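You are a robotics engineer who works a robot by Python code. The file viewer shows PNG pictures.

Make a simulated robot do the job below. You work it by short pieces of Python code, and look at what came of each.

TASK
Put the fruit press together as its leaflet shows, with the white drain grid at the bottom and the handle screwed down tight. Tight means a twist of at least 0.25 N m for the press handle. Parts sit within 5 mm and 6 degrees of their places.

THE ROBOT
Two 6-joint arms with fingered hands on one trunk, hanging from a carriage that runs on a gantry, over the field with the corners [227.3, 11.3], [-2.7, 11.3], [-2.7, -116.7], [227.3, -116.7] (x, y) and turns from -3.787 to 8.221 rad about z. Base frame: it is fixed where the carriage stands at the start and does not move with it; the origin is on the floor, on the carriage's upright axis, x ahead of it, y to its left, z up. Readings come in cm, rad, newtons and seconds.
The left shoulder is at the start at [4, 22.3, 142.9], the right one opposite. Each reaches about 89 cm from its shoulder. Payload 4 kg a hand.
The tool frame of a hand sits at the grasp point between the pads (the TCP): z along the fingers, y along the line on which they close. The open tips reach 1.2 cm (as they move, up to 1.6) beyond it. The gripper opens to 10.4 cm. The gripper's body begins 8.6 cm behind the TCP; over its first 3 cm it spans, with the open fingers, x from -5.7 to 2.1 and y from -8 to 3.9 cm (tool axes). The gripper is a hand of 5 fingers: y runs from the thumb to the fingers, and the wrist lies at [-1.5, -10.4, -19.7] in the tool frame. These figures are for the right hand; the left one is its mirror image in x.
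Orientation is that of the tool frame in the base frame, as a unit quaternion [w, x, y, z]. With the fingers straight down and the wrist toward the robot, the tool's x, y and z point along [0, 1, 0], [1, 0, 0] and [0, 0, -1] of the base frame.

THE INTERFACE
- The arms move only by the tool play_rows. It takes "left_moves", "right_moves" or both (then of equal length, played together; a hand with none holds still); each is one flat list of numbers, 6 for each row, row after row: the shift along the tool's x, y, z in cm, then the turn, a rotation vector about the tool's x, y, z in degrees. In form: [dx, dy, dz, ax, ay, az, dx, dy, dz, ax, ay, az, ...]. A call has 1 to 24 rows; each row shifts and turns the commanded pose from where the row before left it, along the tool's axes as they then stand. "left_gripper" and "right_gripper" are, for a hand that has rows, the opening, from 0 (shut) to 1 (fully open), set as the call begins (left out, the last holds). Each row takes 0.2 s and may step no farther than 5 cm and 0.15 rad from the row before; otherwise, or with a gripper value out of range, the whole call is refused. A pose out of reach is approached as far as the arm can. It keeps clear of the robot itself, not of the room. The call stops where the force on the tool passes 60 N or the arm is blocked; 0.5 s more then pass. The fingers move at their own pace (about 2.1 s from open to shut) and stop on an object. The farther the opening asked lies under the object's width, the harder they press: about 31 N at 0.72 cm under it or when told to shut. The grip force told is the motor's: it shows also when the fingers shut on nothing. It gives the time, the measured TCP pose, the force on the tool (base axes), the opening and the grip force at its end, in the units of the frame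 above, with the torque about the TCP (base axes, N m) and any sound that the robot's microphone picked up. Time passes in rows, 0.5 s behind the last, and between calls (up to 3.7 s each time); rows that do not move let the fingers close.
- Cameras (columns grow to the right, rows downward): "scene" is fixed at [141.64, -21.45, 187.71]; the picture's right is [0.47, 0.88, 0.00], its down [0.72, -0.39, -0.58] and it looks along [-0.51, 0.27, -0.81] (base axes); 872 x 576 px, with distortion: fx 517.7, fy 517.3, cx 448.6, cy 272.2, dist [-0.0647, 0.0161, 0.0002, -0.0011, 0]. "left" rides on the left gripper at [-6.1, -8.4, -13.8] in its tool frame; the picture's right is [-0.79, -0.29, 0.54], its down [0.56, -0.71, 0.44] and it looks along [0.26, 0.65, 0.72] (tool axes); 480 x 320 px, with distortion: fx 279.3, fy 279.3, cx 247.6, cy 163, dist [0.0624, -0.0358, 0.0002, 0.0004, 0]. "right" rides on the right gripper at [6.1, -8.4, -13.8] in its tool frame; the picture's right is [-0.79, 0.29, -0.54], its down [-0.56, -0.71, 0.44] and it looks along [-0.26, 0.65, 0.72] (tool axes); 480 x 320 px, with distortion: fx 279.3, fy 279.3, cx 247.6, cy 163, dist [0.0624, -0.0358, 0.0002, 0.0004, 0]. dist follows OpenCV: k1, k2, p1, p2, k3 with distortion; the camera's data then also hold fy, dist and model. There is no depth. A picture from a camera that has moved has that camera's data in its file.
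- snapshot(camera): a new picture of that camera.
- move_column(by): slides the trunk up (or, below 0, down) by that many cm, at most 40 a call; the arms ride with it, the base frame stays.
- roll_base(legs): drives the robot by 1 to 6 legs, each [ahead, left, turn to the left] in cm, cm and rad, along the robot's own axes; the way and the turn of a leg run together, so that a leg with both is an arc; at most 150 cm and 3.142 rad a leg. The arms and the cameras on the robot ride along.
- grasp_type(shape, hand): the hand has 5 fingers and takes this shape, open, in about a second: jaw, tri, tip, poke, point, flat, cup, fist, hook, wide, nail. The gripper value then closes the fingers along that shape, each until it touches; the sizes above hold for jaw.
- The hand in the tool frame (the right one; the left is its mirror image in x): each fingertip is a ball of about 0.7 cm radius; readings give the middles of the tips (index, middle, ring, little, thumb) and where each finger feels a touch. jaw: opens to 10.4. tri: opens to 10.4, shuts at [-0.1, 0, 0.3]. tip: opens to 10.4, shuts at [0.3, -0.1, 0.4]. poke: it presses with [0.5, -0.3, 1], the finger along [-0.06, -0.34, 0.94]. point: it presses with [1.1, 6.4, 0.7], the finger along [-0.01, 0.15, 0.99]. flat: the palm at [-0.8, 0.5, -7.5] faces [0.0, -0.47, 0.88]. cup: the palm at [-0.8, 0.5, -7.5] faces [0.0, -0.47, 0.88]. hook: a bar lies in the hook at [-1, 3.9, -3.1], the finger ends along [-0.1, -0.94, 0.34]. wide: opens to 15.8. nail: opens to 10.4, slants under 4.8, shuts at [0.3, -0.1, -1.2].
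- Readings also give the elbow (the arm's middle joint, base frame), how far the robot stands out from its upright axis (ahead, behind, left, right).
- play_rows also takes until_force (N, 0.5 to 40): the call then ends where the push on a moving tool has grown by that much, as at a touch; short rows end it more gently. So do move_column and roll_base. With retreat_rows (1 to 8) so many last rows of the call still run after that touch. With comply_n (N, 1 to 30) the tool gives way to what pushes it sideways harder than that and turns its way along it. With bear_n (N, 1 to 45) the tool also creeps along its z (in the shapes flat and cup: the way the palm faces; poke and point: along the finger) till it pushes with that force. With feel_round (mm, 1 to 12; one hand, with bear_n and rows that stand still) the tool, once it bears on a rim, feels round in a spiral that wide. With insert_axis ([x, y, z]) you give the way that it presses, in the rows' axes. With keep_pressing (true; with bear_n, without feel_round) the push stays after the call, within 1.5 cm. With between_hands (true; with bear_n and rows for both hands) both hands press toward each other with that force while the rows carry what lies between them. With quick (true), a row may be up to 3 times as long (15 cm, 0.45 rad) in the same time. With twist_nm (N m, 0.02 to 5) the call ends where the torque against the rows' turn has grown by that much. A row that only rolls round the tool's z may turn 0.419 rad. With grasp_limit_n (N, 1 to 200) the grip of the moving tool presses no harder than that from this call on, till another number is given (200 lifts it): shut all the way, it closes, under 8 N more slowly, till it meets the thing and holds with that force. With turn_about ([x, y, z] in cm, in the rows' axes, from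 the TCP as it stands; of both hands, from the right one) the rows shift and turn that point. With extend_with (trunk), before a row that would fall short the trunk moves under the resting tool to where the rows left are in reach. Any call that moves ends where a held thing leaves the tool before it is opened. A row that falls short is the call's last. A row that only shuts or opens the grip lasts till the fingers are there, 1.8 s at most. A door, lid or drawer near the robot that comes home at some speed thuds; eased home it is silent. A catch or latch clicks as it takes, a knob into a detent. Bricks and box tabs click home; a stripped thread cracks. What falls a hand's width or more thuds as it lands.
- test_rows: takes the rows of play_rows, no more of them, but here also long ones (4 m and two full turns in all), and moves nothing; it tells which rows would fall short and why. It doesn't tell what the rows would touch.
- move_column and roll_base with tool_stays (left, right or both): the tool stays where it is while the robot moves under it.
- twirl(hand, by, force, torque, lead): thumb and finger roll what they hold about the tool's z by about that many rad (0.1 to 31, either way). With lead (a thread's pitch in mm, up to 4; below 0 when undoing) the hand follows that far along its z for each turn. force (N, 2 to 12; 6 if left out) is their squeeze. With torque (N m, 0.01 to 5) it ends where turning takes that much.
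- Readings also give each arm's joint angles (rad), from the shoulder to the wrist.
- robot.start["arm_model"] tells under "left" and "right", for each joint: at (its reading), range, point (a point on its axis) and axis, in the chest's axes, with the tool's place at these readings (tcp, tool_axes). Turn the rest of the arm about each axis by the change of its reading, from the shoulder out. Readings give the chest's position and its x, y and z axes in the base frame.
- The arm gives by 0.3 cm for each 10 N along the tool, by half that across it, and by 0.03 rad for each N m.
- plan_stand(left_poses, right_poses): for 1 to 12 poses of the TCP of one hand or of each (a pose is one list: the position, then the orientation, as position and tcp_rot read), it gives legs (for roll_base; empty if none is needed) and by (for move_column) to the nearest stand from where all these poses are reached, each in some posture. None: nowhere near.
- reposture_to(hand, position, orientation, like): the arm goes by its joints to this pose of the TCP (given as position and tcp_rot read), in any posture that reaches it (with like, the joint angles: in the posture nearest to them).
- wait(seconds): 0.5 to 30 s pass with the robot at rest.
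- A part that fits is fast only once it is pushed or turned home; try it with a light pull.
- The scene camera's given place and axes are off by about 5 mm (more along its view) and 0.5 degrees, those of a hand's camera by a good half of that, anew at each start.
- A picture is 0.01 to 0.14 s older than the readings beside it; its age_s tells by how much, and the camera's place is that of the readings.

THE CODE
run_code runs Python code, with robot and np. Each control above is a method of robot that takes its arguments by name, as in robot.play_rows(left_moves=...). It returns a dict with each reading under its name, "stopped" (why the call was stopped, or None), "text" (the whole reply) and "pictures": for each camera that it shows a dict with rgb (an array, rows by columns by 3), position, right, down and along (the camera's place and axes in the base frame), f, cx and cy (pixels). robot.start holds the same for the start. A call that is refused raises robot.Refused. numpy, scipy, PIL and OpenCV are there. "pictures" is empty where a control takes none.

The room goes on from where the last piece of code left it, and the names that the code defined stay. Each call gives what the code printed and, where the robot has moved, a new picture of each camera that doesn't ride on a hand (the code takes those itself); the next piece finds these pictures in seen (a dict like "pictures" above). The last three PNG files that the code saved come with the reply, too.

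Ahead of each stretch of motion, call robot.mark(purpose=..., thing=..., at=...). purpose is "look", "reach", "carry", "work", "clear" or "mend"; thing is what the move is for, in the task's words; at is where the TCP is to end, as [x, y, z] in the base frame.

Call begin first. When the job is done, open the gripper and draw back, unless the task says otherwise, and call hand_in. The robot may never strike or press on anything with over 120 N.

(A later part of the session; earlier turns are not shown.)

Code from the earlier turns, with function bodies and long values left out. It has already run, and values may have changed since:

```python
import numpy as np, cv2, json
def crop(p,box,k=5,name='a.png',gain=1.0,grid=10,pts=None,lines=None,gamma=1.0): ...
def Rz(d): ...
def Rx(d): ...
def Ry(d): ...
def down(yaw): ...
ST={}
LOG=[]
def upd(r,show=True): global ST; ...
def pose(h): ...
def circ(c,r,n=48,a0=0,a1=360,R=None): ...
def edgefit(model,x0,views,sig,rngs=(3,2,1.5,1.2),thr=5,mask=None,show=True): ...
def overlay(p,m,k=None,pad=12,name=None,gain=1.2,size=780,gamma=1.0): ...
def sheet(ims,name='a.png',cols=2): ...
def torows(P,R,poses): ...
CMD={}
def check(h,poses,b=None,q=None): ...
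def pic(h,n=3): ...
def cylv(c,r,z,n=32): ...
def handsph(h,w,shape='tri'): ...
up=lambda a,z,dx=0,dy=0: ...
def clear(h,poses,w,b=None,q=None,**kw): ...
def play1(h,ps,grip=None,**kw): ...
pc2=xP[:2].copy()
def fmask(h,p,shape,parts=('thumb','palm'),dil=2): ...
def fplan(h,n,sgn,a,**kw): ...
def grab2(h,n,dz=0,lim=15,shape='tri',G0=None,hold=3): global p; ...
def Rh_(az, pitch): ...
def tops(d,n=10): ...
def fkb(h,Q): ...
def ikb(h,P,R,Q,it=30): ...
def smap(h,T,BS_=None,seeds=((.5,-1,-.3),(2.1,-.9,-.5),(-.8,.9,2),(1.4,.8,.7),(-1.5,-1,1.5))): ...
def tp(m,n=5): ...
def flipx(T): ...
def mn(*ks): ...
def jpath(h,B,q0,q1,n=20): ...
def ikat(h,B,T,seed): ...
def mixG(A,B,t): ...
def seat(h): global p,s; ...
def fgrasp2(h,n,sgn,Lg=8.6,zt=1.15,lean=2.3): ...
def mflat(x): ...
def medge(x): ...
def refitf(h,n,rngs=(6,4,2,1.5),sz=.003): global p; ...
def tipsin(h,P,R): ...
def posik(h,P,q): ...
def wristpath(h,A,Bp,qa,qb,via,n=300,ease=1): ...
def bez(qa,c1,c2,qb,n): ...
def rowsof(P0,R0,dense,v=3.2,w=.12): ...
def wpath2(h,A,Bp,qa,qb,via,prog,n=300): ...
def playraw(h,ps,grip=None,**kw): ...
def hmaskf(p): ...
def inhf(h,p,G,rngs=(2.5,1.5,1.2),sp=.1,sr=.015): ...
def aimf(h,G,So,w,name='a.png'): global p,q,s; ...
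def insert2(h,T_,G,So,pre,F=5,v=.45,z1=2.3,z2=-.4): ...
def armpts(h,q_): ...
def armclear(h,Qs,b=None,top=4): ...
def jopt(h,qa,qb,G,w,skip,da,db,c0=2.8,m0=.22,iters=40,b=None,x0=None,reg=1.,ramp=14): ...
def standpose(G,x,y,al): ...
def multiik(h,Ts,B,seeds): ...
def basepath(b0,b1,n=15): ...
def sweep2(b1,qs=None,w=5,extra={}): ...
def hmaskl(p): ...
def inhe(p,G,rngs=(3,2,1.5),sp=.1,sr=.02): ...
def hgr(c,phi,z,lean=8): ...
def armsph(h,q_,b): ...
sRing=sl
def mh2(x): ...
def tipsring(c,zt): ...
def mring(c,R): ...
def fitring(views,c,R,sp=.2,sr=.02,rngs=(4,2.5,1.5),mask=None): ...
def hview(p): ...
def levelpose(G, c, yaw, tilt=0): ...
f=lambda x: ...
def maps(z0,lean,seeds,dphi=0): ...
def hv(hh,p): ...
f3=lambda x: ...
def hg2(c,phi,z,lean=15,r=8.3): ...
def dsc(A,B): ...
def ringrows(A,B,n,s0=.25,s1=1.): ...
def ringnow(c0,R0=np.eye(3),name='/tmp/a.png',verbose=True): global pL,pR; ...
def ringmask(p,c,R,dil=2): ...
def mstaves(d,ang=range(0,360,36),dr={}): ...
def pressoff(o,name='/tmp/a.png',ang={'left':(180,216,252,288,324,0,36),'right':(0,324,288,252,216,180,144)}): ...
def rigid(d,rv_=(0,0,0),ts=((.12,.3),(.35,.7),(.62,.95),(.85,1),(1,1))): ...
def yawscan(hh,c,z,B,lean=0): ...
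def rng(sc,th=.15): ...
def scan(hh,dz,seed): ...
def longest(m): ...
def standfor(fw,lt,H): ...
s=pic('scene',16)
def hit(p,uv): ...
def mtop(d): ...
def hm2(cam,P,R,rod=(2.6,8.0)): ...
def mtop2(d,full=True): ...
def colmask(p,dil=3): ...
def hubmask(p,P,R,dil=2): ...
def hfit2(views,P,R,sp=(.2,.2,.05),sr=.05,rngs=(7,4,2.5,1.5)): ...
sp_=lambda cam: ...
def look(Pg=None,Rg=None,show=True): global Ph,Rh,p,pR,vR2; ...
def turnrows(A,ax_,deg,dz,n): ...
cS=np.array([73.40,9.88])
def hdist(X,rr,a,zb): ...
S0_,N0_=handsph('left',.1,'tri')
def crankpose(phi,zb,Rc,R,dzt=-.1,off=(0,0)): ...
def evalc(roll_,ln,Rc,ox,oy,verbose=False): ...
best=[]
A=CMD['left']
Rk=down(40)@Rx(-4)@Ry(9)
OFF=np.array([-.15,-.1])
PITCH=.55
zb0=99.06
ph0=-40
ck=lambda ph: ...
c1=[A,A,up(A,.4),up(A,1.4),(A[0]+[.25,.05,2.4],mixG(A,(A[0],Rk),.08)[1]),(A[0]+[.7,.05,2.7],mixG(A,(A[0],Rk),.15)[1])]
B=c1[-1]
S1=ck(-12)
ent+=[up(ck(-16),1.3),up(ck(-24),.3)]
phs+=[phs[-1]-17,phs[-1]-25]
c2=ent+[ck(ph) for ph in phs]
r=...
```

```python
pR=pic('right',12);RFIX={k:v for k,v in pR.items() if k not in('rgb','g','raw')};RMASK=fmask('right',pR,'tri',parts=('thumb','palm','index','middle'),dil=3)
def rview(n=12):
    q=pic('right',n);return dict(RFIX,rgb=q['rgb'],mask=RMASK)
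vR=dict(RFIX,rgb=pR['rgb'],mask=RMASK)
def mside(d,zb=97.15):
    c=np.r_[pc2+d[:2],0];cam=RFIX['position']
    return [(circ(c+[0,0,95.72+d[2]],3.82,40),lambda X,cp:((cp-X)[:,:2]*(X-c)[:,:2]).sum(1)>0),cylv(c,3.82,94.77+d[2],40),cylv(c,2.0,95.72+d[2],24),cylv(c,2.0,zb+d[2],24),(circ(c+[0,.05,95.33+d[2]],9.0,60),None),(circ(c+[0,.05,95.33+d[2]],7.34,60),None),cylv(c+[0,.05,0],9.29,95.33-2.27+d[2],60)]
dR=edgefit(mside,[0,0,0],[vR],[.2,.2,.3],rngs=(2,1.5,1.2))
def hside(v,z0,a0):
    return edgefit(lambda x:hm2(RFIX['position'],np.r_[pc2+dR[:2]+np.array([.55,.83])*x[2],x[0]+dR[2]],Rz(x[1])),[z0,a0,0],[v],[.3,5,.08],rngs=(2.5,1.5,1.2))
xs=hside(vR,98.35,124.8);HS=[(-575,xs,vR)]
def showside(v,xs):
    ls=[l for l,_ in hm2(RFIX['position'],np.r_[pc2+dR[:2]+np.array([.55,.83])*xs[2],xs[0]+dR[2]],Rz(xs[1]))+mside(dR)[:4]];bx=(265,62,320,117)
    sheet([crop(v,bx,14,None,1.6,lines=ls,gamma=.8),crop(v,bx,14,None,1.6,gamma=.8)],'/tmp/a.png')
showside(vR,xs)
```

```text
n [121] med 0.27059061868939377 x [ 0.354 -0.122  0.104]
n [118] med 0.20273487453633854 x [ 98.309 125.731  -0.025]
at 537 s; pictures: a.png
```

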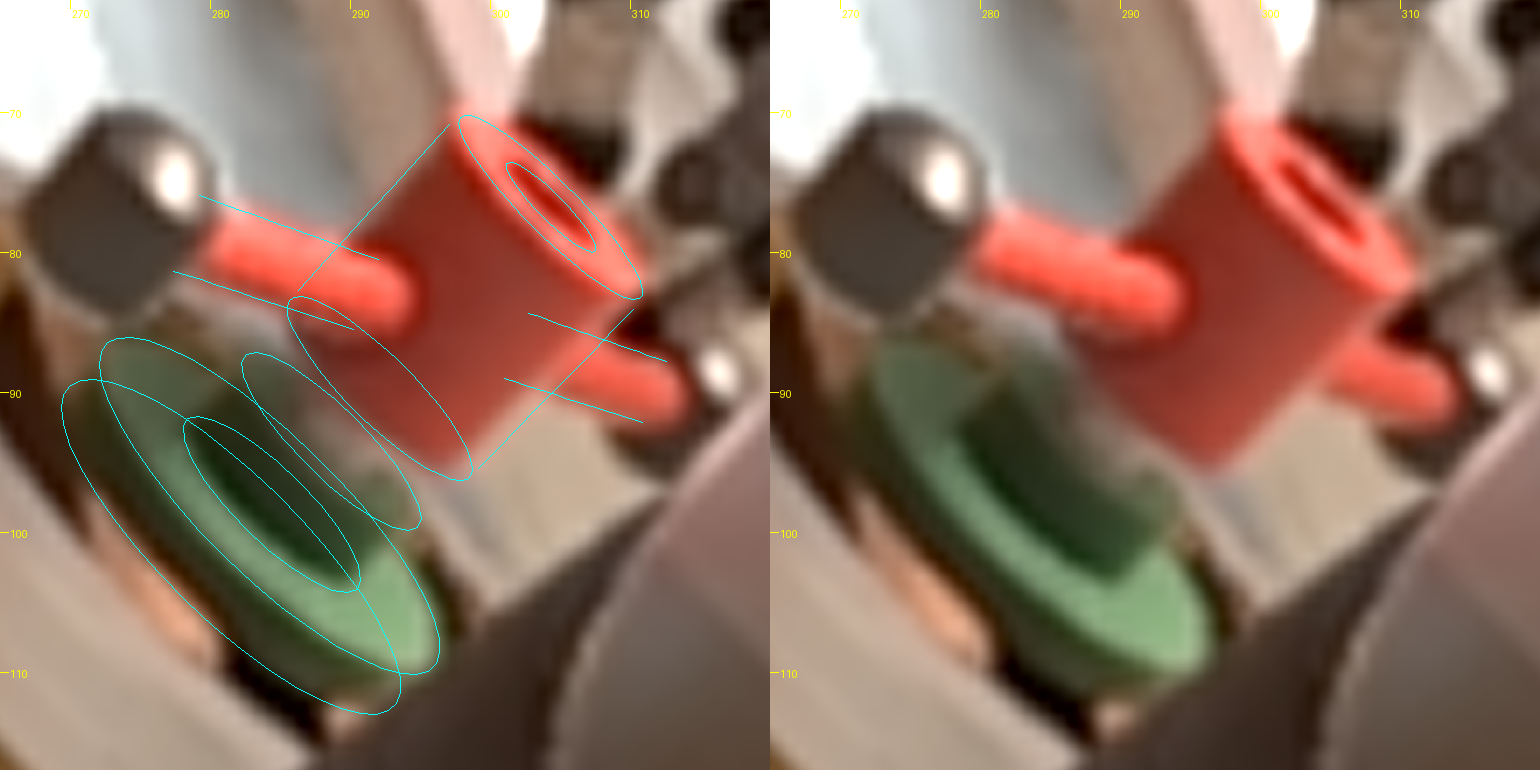

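```python
PITCH=.5;zb0=98.31;ph0=-575
def crank(ph_a,ph_b,step=24):
    n=int(np.ceil((ph_a-ph_b)/step+2.0));w_=np.ones(n);w_[:2]=[.35,.7];w_[-2:]=[.65,.3]
    return [ck(ph_a+(ph_b-ph_a)*t) for t in np.cumsum(w_)/w_.sum()]
c3=crank(-575,-1025);print(len(c3),ck(-575)[0],CMD['left'][0])
r=play1('left',c3)
v=rview();xs=hside(v,97.68,125.7-450+360);HS.append((-1025,xs,v));showside(v,xs)
```

```text
21 [67.679 13.605 99.989] [67.679 13.605 99.922]
left t 541.8 P [77.22 15.21 99.34] yaw 40.0 z-axis [-0.051  0.164 -0.985] F [-0.6, 0.9, -0.6] T [-0.02, 0.0, 0.02] w 0.0 g 22.8 stopped: None
    left joints allow a turn about the tool's z of: [1.047, -2.793]
n [93] med 0.23829684709332477 x [97.662 43.577 -0.143]
at 542 s; pictures: scene, a.png
```

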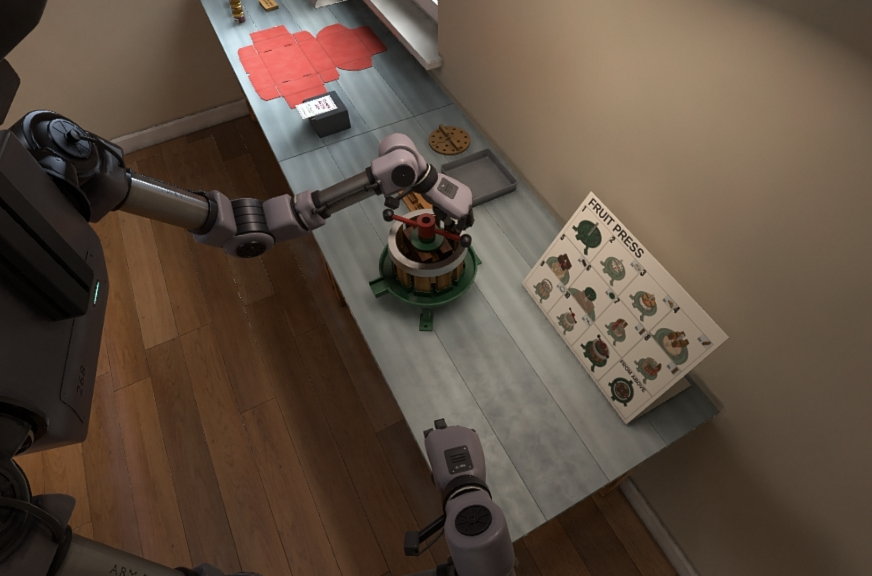

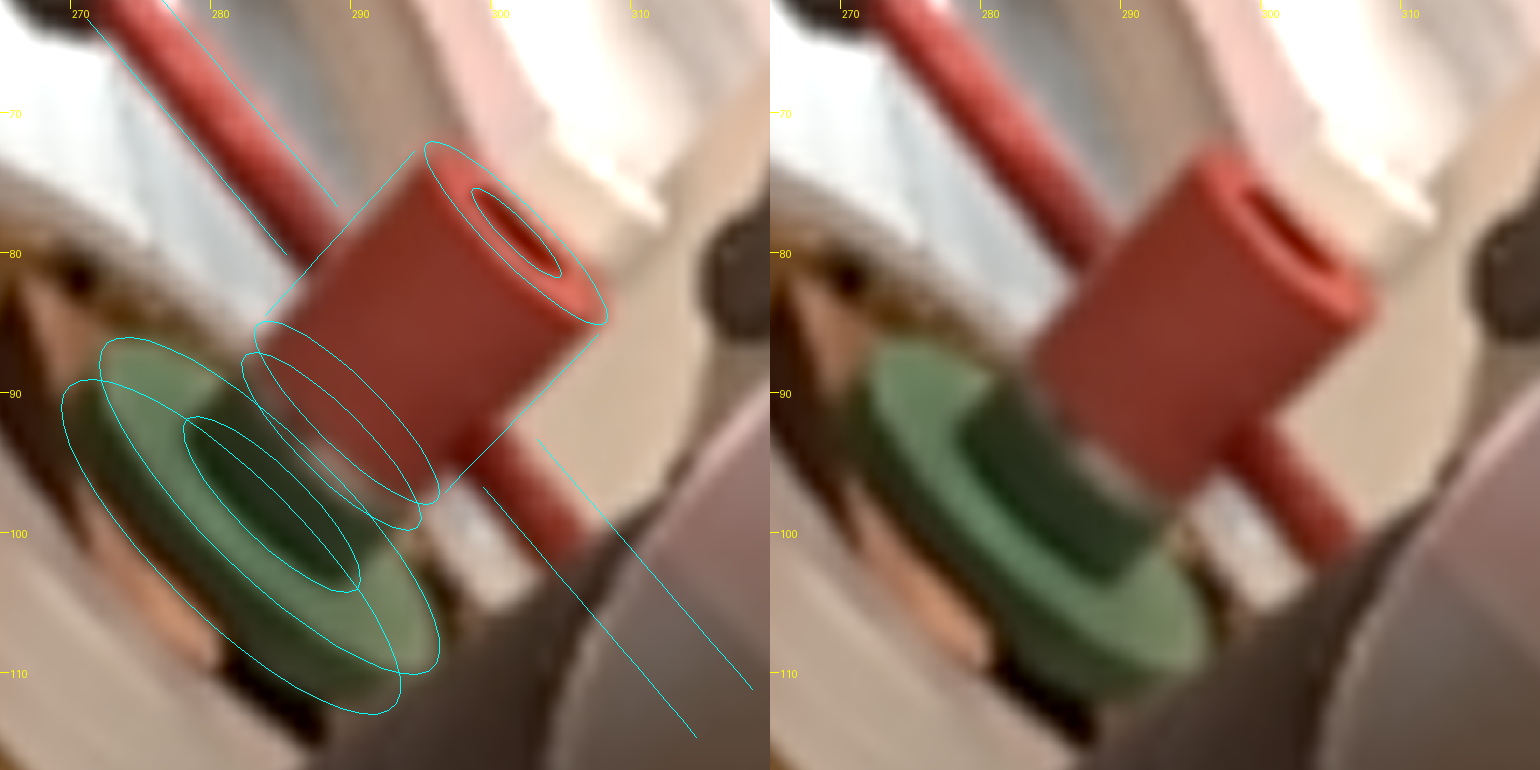

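```python
PITCH=.53;zb0=97.66;ph0=-1025
c3=crank(-1025,-1250,22);r=play1('left',c3)
v=rview();xs=hside(v,97.33,-1250-20+1440);HS.append((-1250,xs,v));showside(v,xs)
```

```text
left t 544.8 P [66.7   8.32 99.16] yaw 39.9 z-axis [-0.049  0.163 -0.985] F [0.0, -1.6, 0.2] T [0.02, -0.01, -0.05] w 0.0 g 21.8 stopped: None
    left_touch: [-, [1.09, 1.8, 0.13], -, -, -]
    left joints allow a turn about the tool's z of: [1.571, -3.316]
n [108] med 0.3354656845541932 x [ 97.37  170.344  -0.221]
at 545 s; pictures: scene, a.png
```

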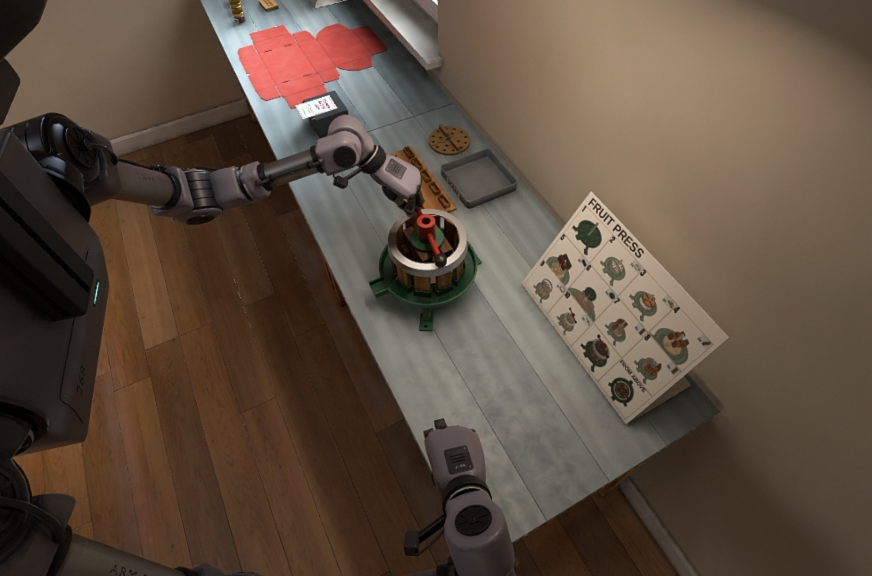

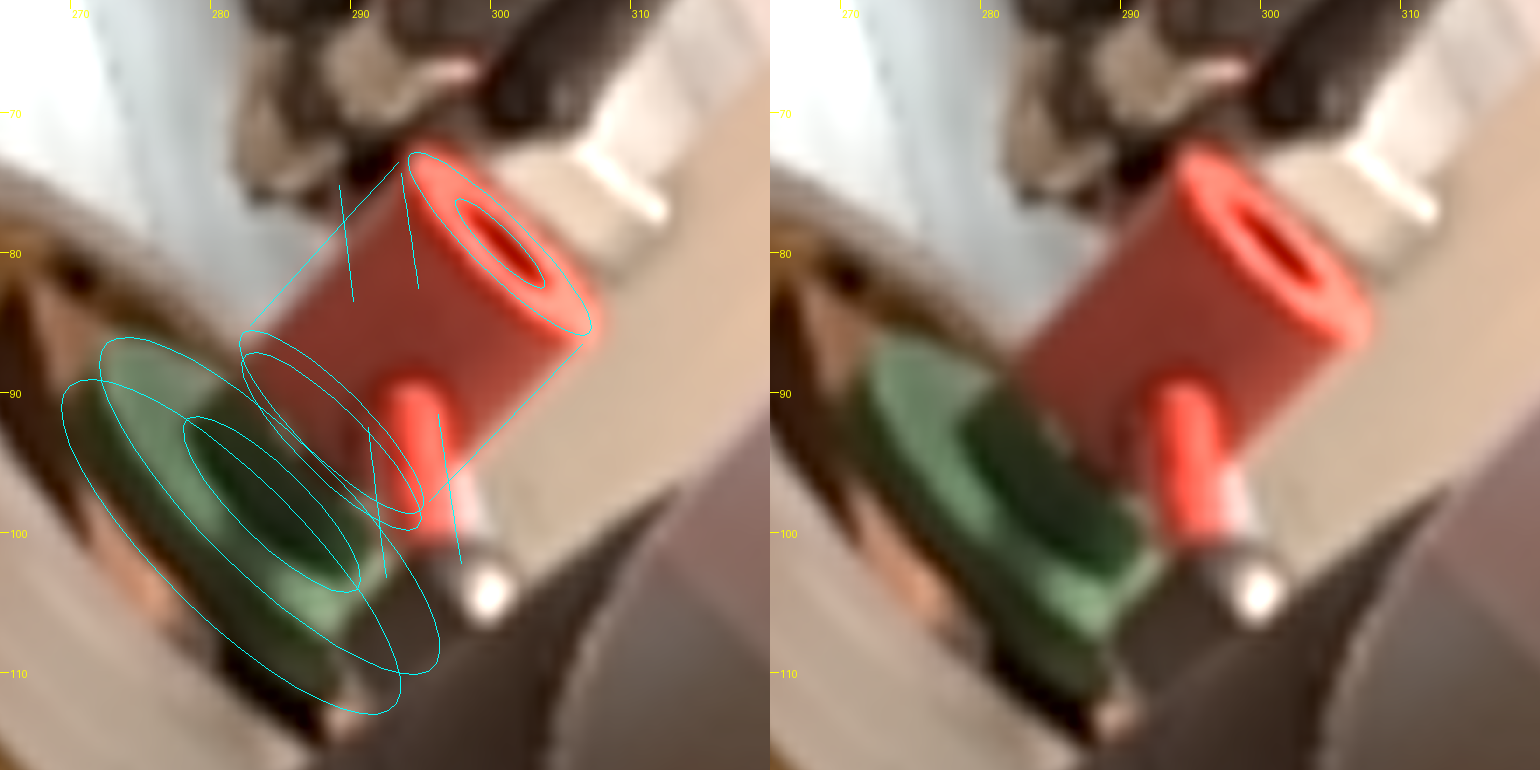

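```python
ph=-1250;dph=np.degrees(.2/6.9)
def tauax(F=None,T=None):
    F=np.array(ST['left_contact_force'] if F is None else F);T=np.array(ST['left_torque'] if T is None else T);r_=(pose('left')[0][:2]-cS)/100
    return r_[0]*F[1]-r_[1]*F[0],T[2]
for k in range(5):
    c4=[ck(ph-dph*(i+1)) for i in range(24)];r=playraw('left',c4,until_force=2.5);print('tau',tauax())
    if r['stopped']:break
    ph-=24*dph
P=pose('left')[0]+Rk@np.array([.1,0,.35]);print(ph,np.degrees(np.arctan2(*(P[:2]-cS-OFF)[::-1])))
v=rview();a_=np.degrees(np.arctan2(*(P[:2]-cS-OFF)[::-1]));xs=hside(v,97.2,a_-22);showside(v,xs)
```

```text
left t 546.6 P [66.37  9.23 99.14] yaw 39.8 z-axis [-0.047  0.164 -0.985] F [-0.1, -1.0, -0.1] T [0.01, -0.01, 0.01] w 0.0 g 21.7 stopped: stopped in row 6 (left hand): the force on the tool changed by as much as was asked; the commanded pose now lies on the row's line, as far along as the tool got
    left_touch: [-, [1.11, 1.81, 0.12], -, -, -]
    left joints allow a turn about the tool's z of: [2.094, -3.665]
    stopped in row 6 (left hand): the force on the tool changed by as much as was asked; the commanded pose now lies on the row's line, as far along as the tool got
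[ 0.206  0.56   1.614  0.866 -1.145 -0.682]
tau (np.float64(0.06965000000000002), np.float64(0.01))
-1250 -176.56690583894962
n [101] med 0.223365276054843 x [  97.363 -199.324   -0.067]
at 547 s; pictures: scene, a.png
```

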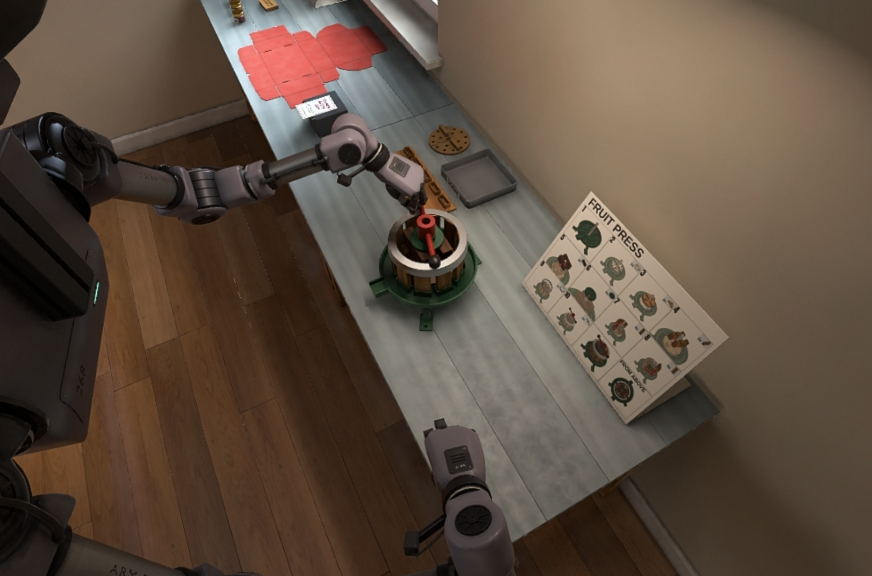

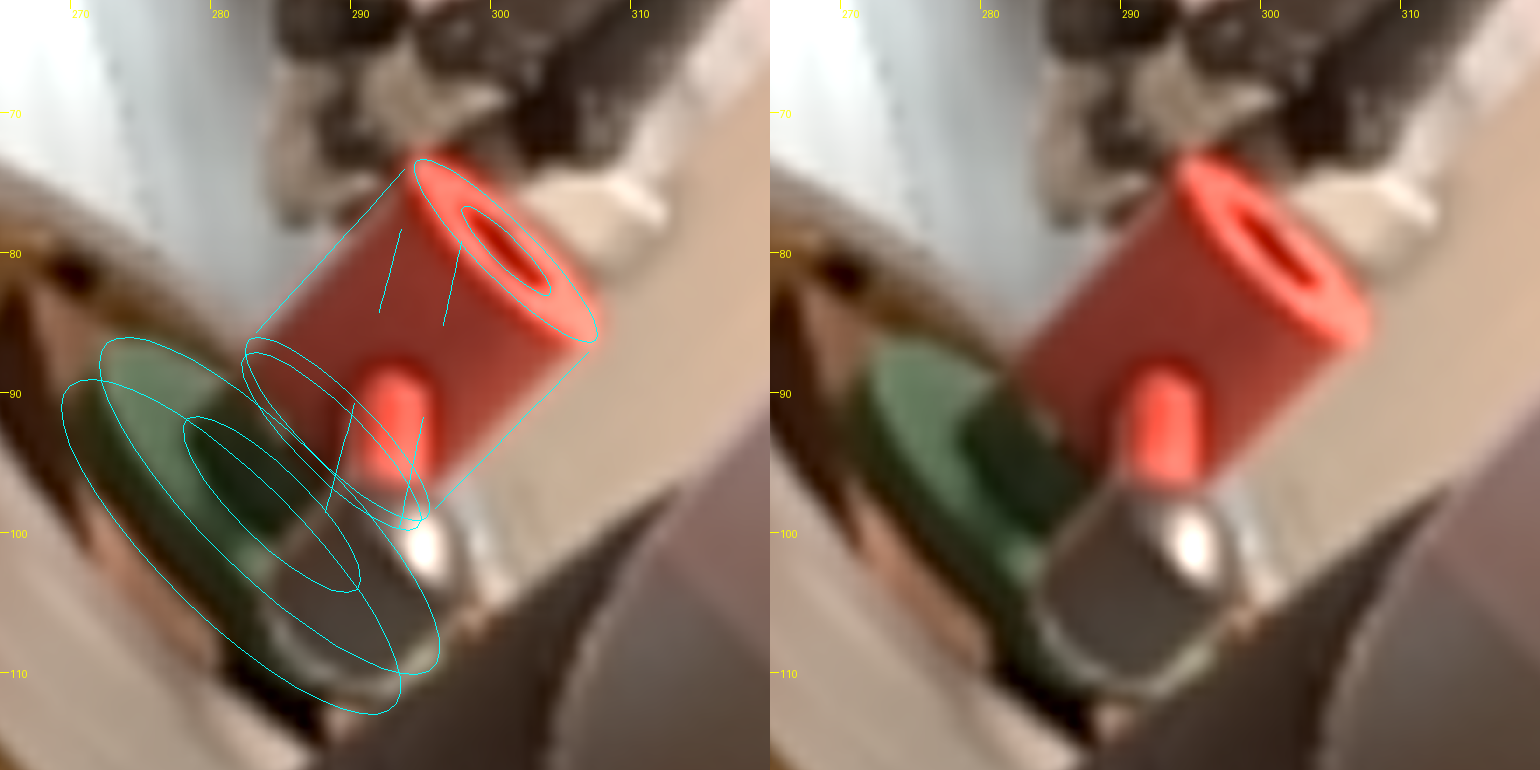

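```python
ph=-1250-5.0*dph;CMD['left']=ck(ph);print(CMD['left'][0],pose('left')[0])
TW=[]
def push(d,hold=4):
    global ph
    n=max(1,int(np.ceil(d/1.7)));c5=[ck(ph-d*(i+1)/n) for i in range(n)];c5+=[c5[-1]]*hold;ph-=d
    a={'left_moves':torows(*CMD['left'],c5)};r=upd(robot.play_rows(**a),False);CMD['left']=c5[-1]
    F=np.array(ST['left_mean force']);P,R=pose('left');tc=[t for t in ST['left_touch'] if t is not None and not isinstance(t,str)] if 'left_touch' in r else []
    t1,t2=tauax(F);cp=[(P+R@np.array(t,float)) for t in tc];t3=[((c[0]-cS[0])*F[1]-(c[1]-cS[1])*F[0])/100 for c in cp]
    print('ph',round(ph,1),'F',F,'twist by wrist %.3f'%(t1+t2),'by touch point',np.round(t3,3),tc,r['stopped'],[l for l in r['text'].split('\n') if 'sound' in l or 'heard' in l or 'crack' in l or 'click' in l]);TW.append((ph,t1+t2));return t1+t2
t_=push(3)
```

```text
[66.434  9.443 98.996] [66.37  9.23 99.14]
ph -1261.3 F [ 0.32 -0.86  0.85] twist by wrist 0.040 by touch point [0.048] [[1.12, 1.76, 0.11]] None []
at 548 s; pictures: scene
```

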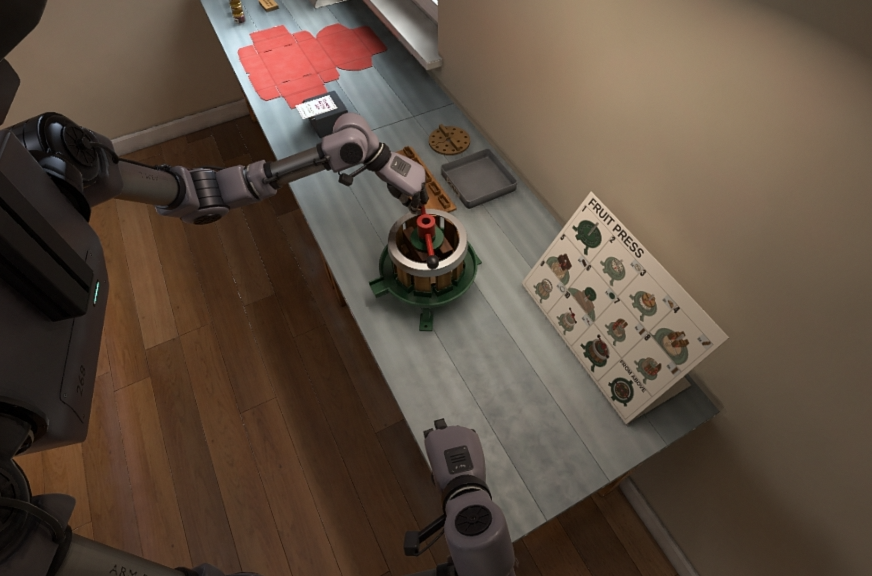

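```python
import re
for k in range(5):
    c4=[ck(ph-dph*(i+1)) for i in range(24)];r=playraw('left',c4,until_force=3.5);print('tau',np.round(tauax(),3))
    if r['stopped']:
        n=int(re.search(r'row (\d+)',r['stopped']).group(1));ph-=(n-1.5)*dph;break
    ph-=24*dph
    if sum(tauax())>.2:break
P=pose('left')[0]+Rk@np.array([.1,0,.35]);a_=np.degrees(np.arctan2(*(P[:2]-cS-OFF)[::-1]));print(ph,ph%360,a_%360)
v=rview();xs=hside(v,97.25,a_-22);showside(v,xs)
```

```text
left t 552.9 P [68.14 14.1  98.97] yaw 39.8 z-axis [-0.048  0.165 -0.985] F [-0.9, -1.0, 1.8] T [0.02, -0.01, 0.0] w 0.0 g 22.1 stopped: None
    left_touch: [-, [0.75, 1.89, 0.11], -, -, -]
    left joints allow a turn about the tool's z of: [1.047, -3.142]
[ 0.387  0.459  1.408  0.799 -1.173 -0.782]
tau [0.091 0.   ]
left t 558.1 P [72.09 16.33 98.98] yaw 40.0 z-axis [-0.049  0.163 -0.985] F [-1.4, -0.4, 0.0] T [0.03, -0.03, -0.03] w 0.0 g 22.1 stopped: None
    left joints allow a turn about the tool's z of: [0.873, -2.793]
[ 0.485  0.347  1.311  0.689 -1.18  -0.799]
tau [ 0.096 -0.03 ]
left t 560.1 P [73.13 16.38 99.1 ] yaw 40.0 z-axis [-0.049  0.163 -0.985] F [-1.2, 0.6, 1.3] T [0.02, 0.01, 0.01] w 0.0 g 21.9 stopped: stopped in row 8 (left hand): the force on the tool changed by as much as was asked; the commanded pose now lies on the row's line, as far along as the tool got
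    left joints allow a turn about the tool's z of: [0.873, -2.793]
    stopped in row 8 (left hand): the force on the tool changed by as much as was asked; the commanded pose now lies on the row's line, as far along as the tool got
[ 0.492  0.323  1.309  0.661 -1.182 -0.792]
tau [0.076 0.01 ]
-1351.8144603196638 88.1855396803362 91.71047288388696
n [97] med 0.3216892843139448 x [97.184 74.251 -0.029]
at 560 s; pictures: scene, a.png
```

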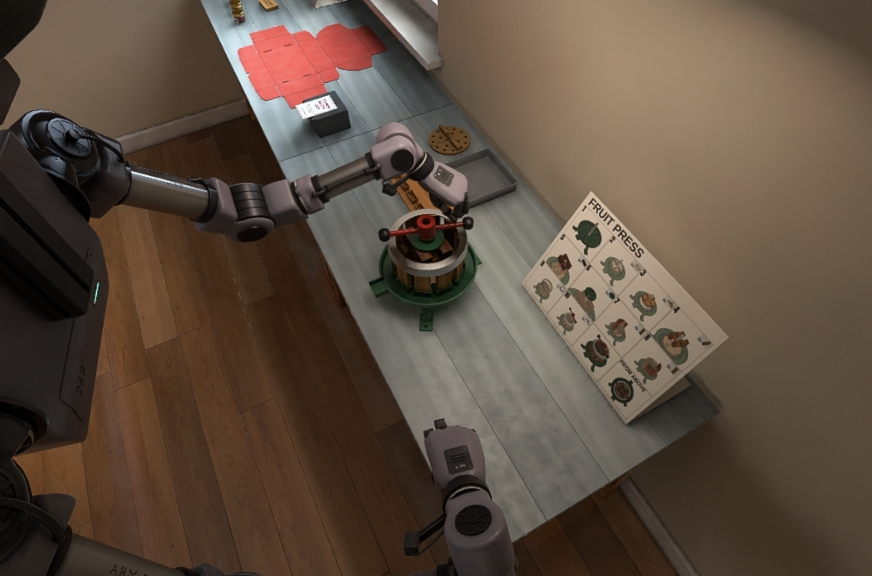

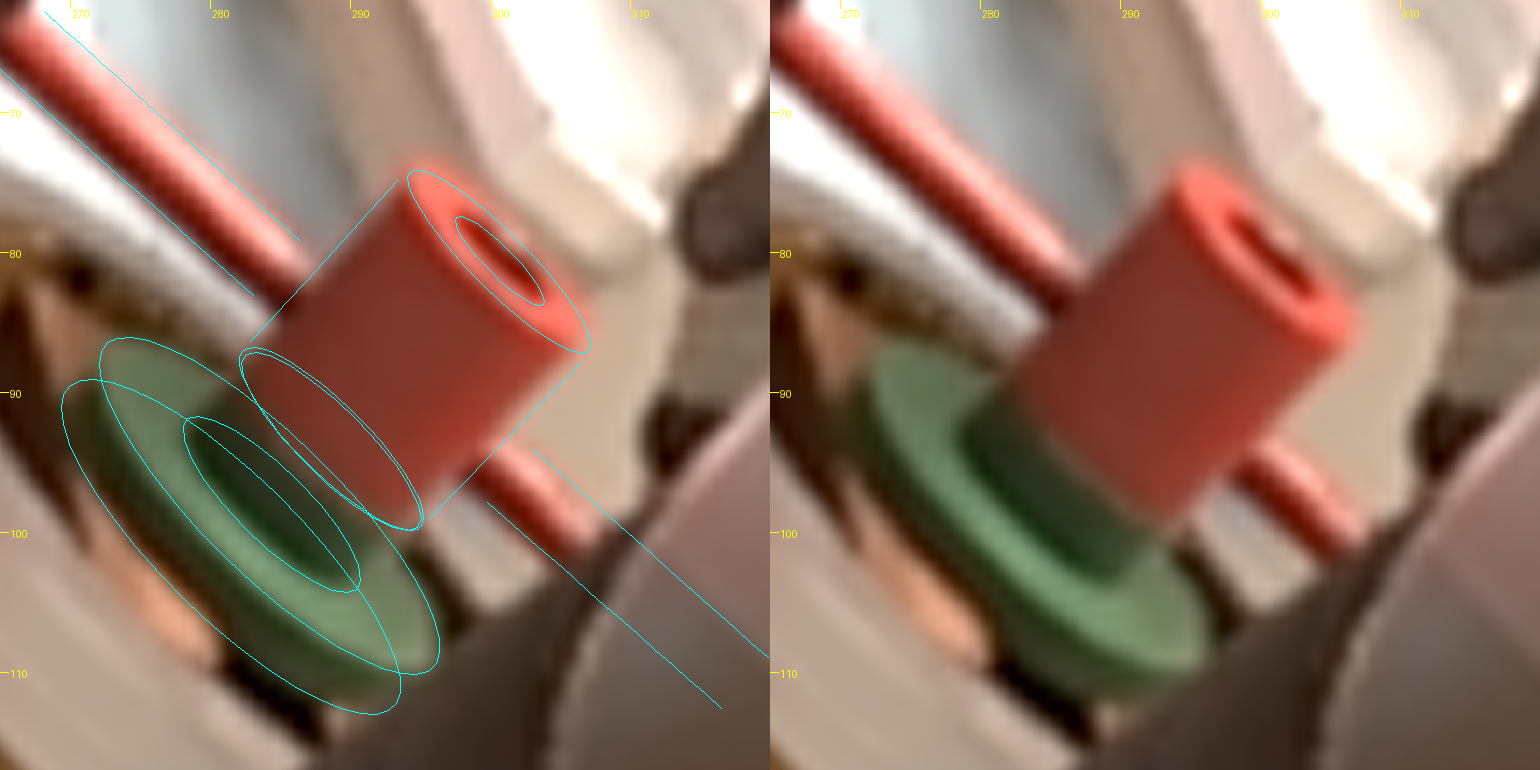

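```python
ph=-1350;CMD['left']=ck(ph)
t_=push(4,5);print(ST['left_torque'],ST['left_contact_force'],ST.get('left_touch'))
p=pic('left');Ph,Rh=hfit2([dict(p,mask=fmask('left',p,'tri',parts=('thumb','palm','index','middle'),dil=2))],np.r_[cS,97.18],Rz(72),sp=(.1,.1,.05),sr=.05);print(np.degrees(np.arctan2(Rh[1,0],Rh[0,0])))
overlay(p,hm2(p['position'],Ph,Rh),pad=40,name='/tmp/a.png',gain=1.6)
```

```text
ph -1354 F [-5.28 -0.73  1.  ] twist by wrist 0.353 by touch point [] [] None []
[0.01, -0.02, 0.01] [-4.5, -0.9, 0.5] [None, [0.75, 1.89, 0.11], None, None, None]
n [86] med 0.2706597848602587 x [ 0.002 -0.047  0.133 -0.002 -0.008 -0.022]
70.74120079100292
at 562 s; pictures: scene, a.png
```

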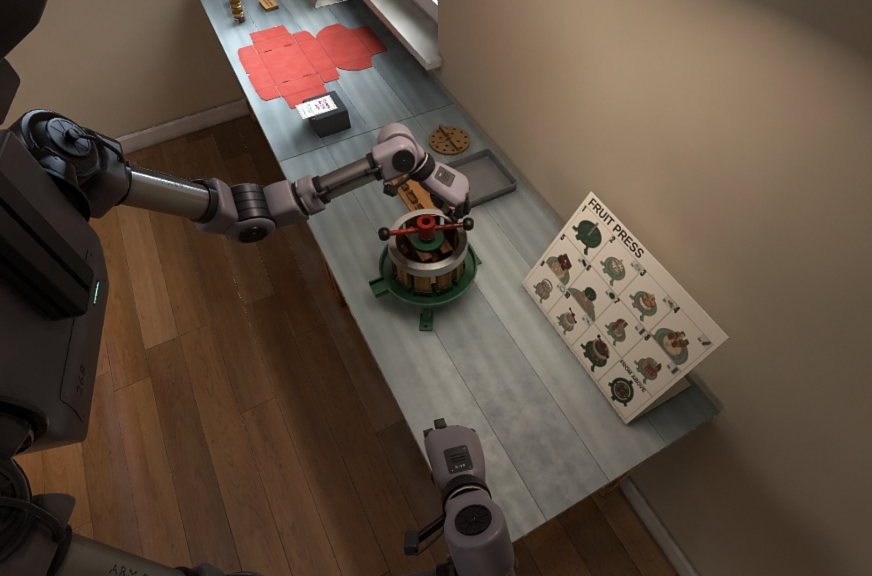

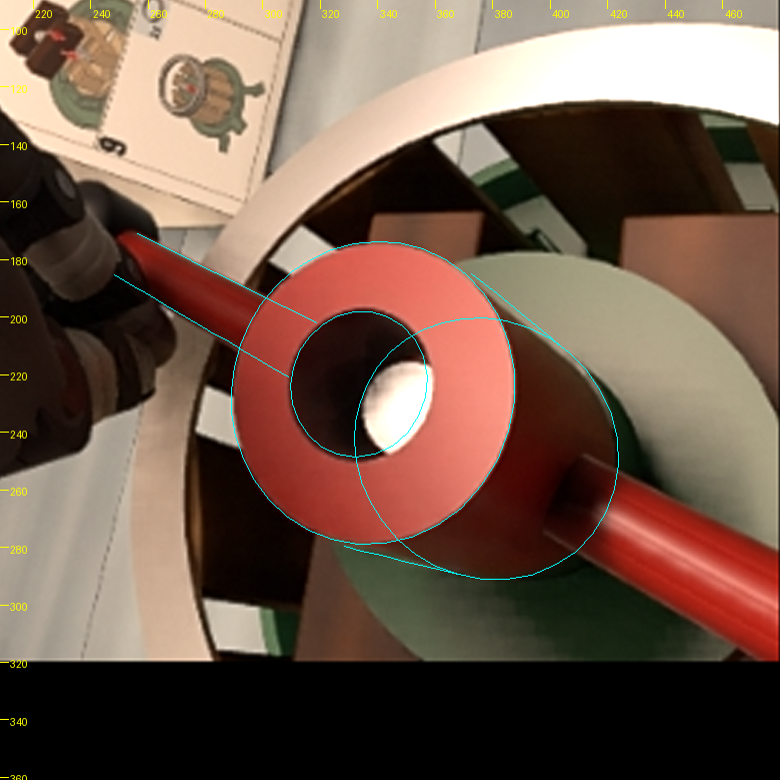

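```python
t_=push(1.7,5);print(ST['left_torque'],ST['left_contact_force']);print(ST['text'])
p=pic('left');Ph,Rh=hfit2([dict(p,mask=fmask('left',p,'tri',parts=('thumb','palm','index','middle'),dil=2))],np.r_[cS,97.18],Rz(70),sp=(.1,.1,.05),sr=.05);print(np.degrees(np.arctan2(Rh[1,0],Rh[0,0])))
```

```text
ph -1355.7 F [-5.3   0.81 -0.4 ] twist by wrist 0.347 by touch point [] [] None []
[-0.03, -0.02, 0.0] [-5.5, 0.9, 0.2]
time_s: 563.1
left_position: [73.59, 16.4, 98.95]
left_tcp_rot: [-0.059, 0.419, 0.904, 0.063]
left_contact_force: [-5.5, 0.9, 0.2]
left_mean force: [-5.3, 0.81, -0.4]
left_torque: [-0.03, -0.02, 0.0]
left_width: 0.0
left_gripper_force: 22.1
left_shape: tri
left_fingertips: [[-0.64, 0.46, 0.41], [1.08, 0.01, 0.2], [2.75, -0.47, -6.58], [4.32, -0.71, -7.06], [0.05, -0.08, 0.08]]
left_joint angles: [0.494, 0.309, 0.0, 1.312, 0.644, -1.183, -0.785]
left_elbow: [67.03, -24.4, 115.37]
right_position: [120.59, -11.49, 103.79]
right_tcp_rot: [-0.076, -0.611, 0.78, 0.11]
right_contact_force: [-0.1, 0.5, -0.3]
right_mean force: [-0.14, 0.02, 0.08]
right_torque: [0.04, -0.03, 0.0]
right_width: 2.38
right_gripper_force: 0.1
right_shape: tri
right_fingertips: [[0.65, 1.89, 0.37], [-1.0, 2.02, 0.37], [-2.62, -0.67, -5.54], [-4.17, -0.99, -6.18], [-0.05, -2.02, 0.3]]
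right_joint angles: [0.367, 0.293, 0.0, 1.358, -1.939, 1.71, 1.648]
right_elbow: [129.63, -43.43, 113.12]
left joints allow a turn about the tool's z of: [0.873, -2.618]
trunk travel left (down, up): [-68.1, 11.9]
robot x, y, heading: [93.83, -54.08, 1.327]
stands out: [67.5, 9.4, 46.9, 40.1]
chest position: [93.67, -53.72, 142.75]
chest axes: [[0.2422, 0.9702, 0.0], [-0.9702, 0.2422, 0.0007], [0.0007, -0.0001, 1.0]]
n [84] med 0.23702461566373678 x [ 0.087  0.071  0.14   0.009  0.008 -0.026]
68.51245293513794
at 563 s; pictures: scene
```

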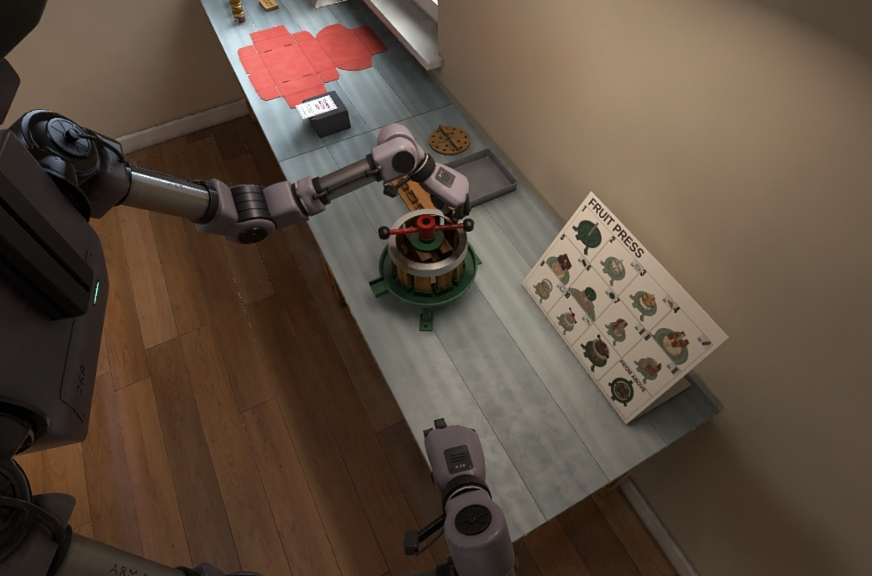

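```python
s2=pic('scene',12);v=rview()
def shift(a,b,box):
    x0,y0,x1,y1=box;A_=np.log(a[y0:y1,x0:x1].astype(np.float32).mean(2)+10);B_=np.log(b[y0:y1,x0:x1].astype(np.float32).mean(2)+10)
    hp=lambda z:cv2.GaussianBlur(z,(0,0),.8)-cv2.GaussianBlur(z,(0,0),3)
    try:
        cc,Wm=cv2.findTransformECC(hp(A_),hp(B_),np.eye(2,3,dtype=np.float32),cv2.MOTION_TRANSLATION,(3,100,1e-6),None,1);return Wm[:,2].round(2),round(cc,2)
    except Exception as e:return None
for nm,box in(('foot330',(412,305,440,337)),('spout',(362,272,392,302)),('lip',(462,252,490,285)),('tray',(470,145,522,205)),('leaflet',(600,370,640,410))):print(nm,shift(sRing['rgb'],s2['rgb'],box),shift(s['rgb'],s2['rgb'],box))
for nm,box in(('foot',(205,150,235,175)),('spout',(198,88,225,118)),('staves',(235,105,265,135))):print(nm,shift(HS[0][2]['rgb'],v['rgb'],box))
sheet([crop(s,(355,195,495,335),5.5,None,1.6),crop(s2,(355,195,495,335),5.5,None,1.6)],'/tmp/a.png')
print([t for t in LOG if t and ('sound' in t or 'heard' in t)][-1:])
```

```text
foot330 (array([0.1 , 0.09], dtype=float32), 0.97) None
spout (array([ 0.02, -0.07], dtype=float32), 0.9) (array([-0.03, -0.11], dtype=float32), 0.89)
lip (array([-0.02, -0.07], dtype=float32), 0.92) None
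tray (array([-0., -0.], dtype=float32), 1.0) (array([-0.06,  0.01], dtype=float32), 1.0)
leaflet (array([-0.  ,  0.01], dtype=float32), 1.0) (array([-0., -0.], dtype=float32), 1.0)
foot (array([-0.17,  0.51], dtype=float32), 0.98)
spout (array([-0.19,  0.32], dtype=float32), 0.99)
staves (array([-0.07,  0.41], dtype=float32), 0.96)
[]
at 563 s; pictures: a.png
```

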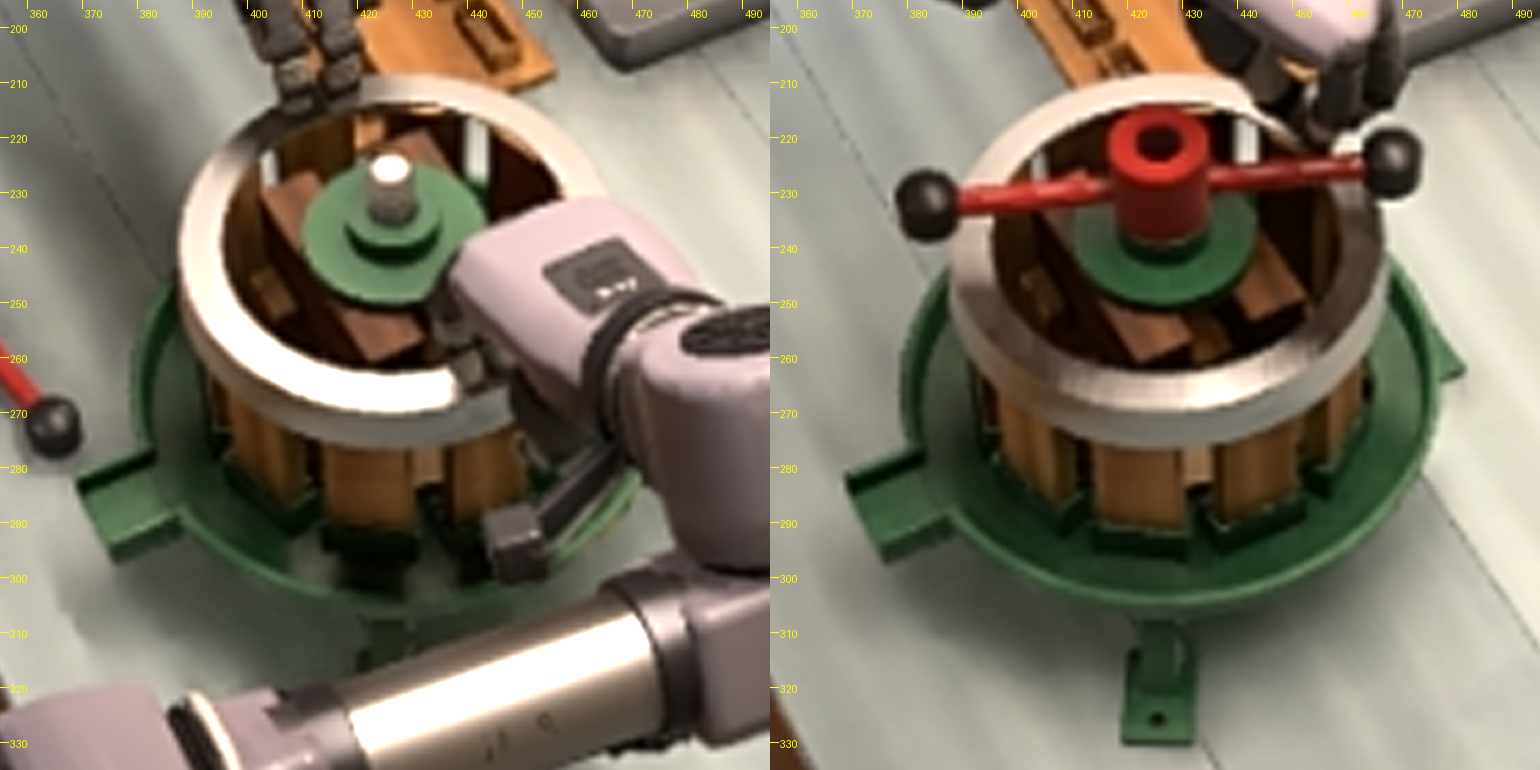

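```python
t_=push(3.2,6);print(ST['left_torque'],ST['left_contact_force']);print([l for l in ST['text'].split('\n') if not l.startswith(('left_','right_','chest','robot','trunk','stands'))])
p=pic('left');Ph,Rh=hfit2([dict(p,mask=fmask('left',p,'tri',parts=('thumb','palm','index','middle'),dil=2))],np.r_[cS,97.18],Rz(66),sp=(.1,.1,.05),sr=.05);print(np.degrees(np.arctan2(Rh[1,0],Rh[0,0])))
```

```text
ph -1358.9 F [-6.46  0.57  0.15] twist by wrist 0.363 by touch point [] [] None []
[-0.02, -0.01, -0.06] [-6.8, 0.3, 0.0]
['time_s: 564.8', "left joints allow a turn about the tool's z of: [0.873, -2.618]"]
n [81] med 0.24747273827131835 x [0.052 0.101 0.09  0.007 0.008 0.004]
66.21963021577488
at 565 s; pictures: scene
```

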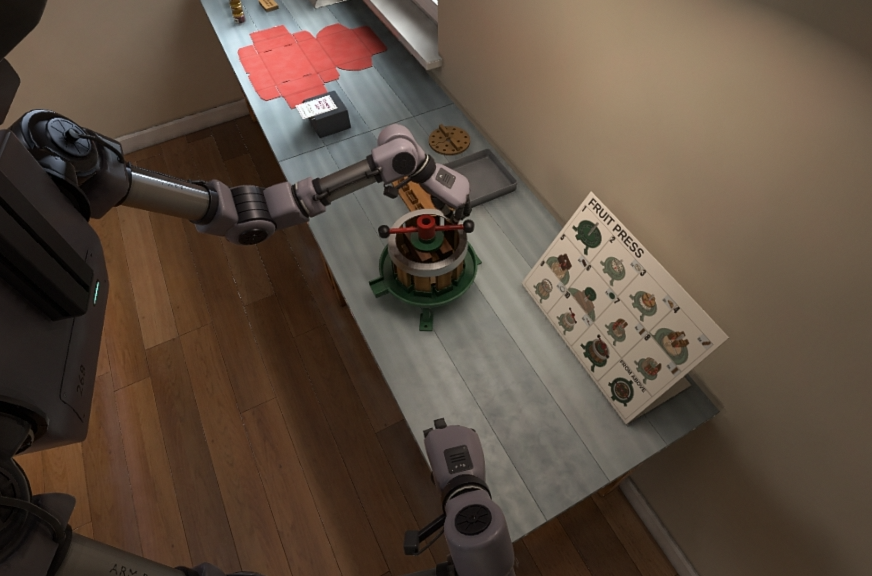

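```python
vals=[]
for k in range(4):
    r=upd(robot.wait(seconds=.5),False);F=np.array(ST.get('left_mean force',ST['left_contact_force']));t1,t2=tauax(F);vals.append((t1,t2));print(F,ST['left_contact_force'],ST['left_torque'],round(t1,3),t2)
print(np.mean(vals,0),np.mean(vals,0).sum());print(r['text'])
```

```text
[-6.2   0.34  0.05] [-6.3, 0.9, 0.6] [0.0, -0.01, -0.02] 0.405 -0.02
[-5.65  0.36  0.31] [-6.5, 1.1, 0.0] [-0.01, -0.01, -0.03] 0.37 -0.03
[-5.98  0.2   0.35] [-6.4, 0.3, -0.3] [0.01, 0.02, -0.02] 0.39 -0.02
[-5.66  0.14  0.7 ] [-5.0, 0.3, 1.1] [0.01, 0.0, -0.02] 0.369 -0.02
[ 0.384 -0.023] 0.3610652499999999
time_s: 566.9
left_position: [73.89, 16.39, 99.01]
left_tcp_rot: [-0.059, 0.419, 0.904, 0.063]
left_contact_force: [-5.0, 0.3, 1.1]
left_mean force: [-5.66, 0.14, 0.7]
left_torque: [0.01, 0.0, -0.02]
left_width: 0.0
left_gripper_force: 21.8
left_shape: tri
left_fingertips: [[-0.64, 0.46, 0.41], [1.08, 0.01, 0.2], [2.75, -0.47, -6.58], [4.32, -0.71, -7.06], [0.05, -0.08, 0.08]]
left_joint angles: [0.494, 0.304, 0.0, 1.316, 0.637, -1.185, -0.782]
left_elbow: [67.31, -24.15, 115.12]
right_position: [120.58, -11.49, 103.78]
right_tcp_rot: [-0.077, -0.611, 0.78, 0.111]
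right_contact_force: [0.4, -0.4, -0.9]
right_mean force: [0.28, 0.08, 0.13]
right_torque: [-0.01, 0.0, 0.0]
right_width: 2.38
right_gripper_force: 0.1
right_shape: tri
right_fingertips: [[0.65, 1.89, 0.37], [-1.0, 2.02, 0.37], [-2.62, -0.67, -5.54], [-4.17, -0.99, -6.18], [-0.05, -2.02, 0.3]]
right_joint angles: [0.367, 0.293, 0.0, 1.356, -1.939, 1.71, 1.648]
right_elbow: [129.63, -43.43, 113.12]
trunk travel left (down, up): [-68.1, 11.9]
robot x, y, heading: [93.83, -54.08, 1.327]
stands out: [67.5, 9.4, 46.6, 40.1]
chest position: [93.67, -53.72, 142.75]
chest axes: [[0.2422, 0.9702, -0.0001], [-0.9702, 0.2422, 0.0008], [0.0008, -0.0001, 1.0]]
at 567 s; pictures: scene
```

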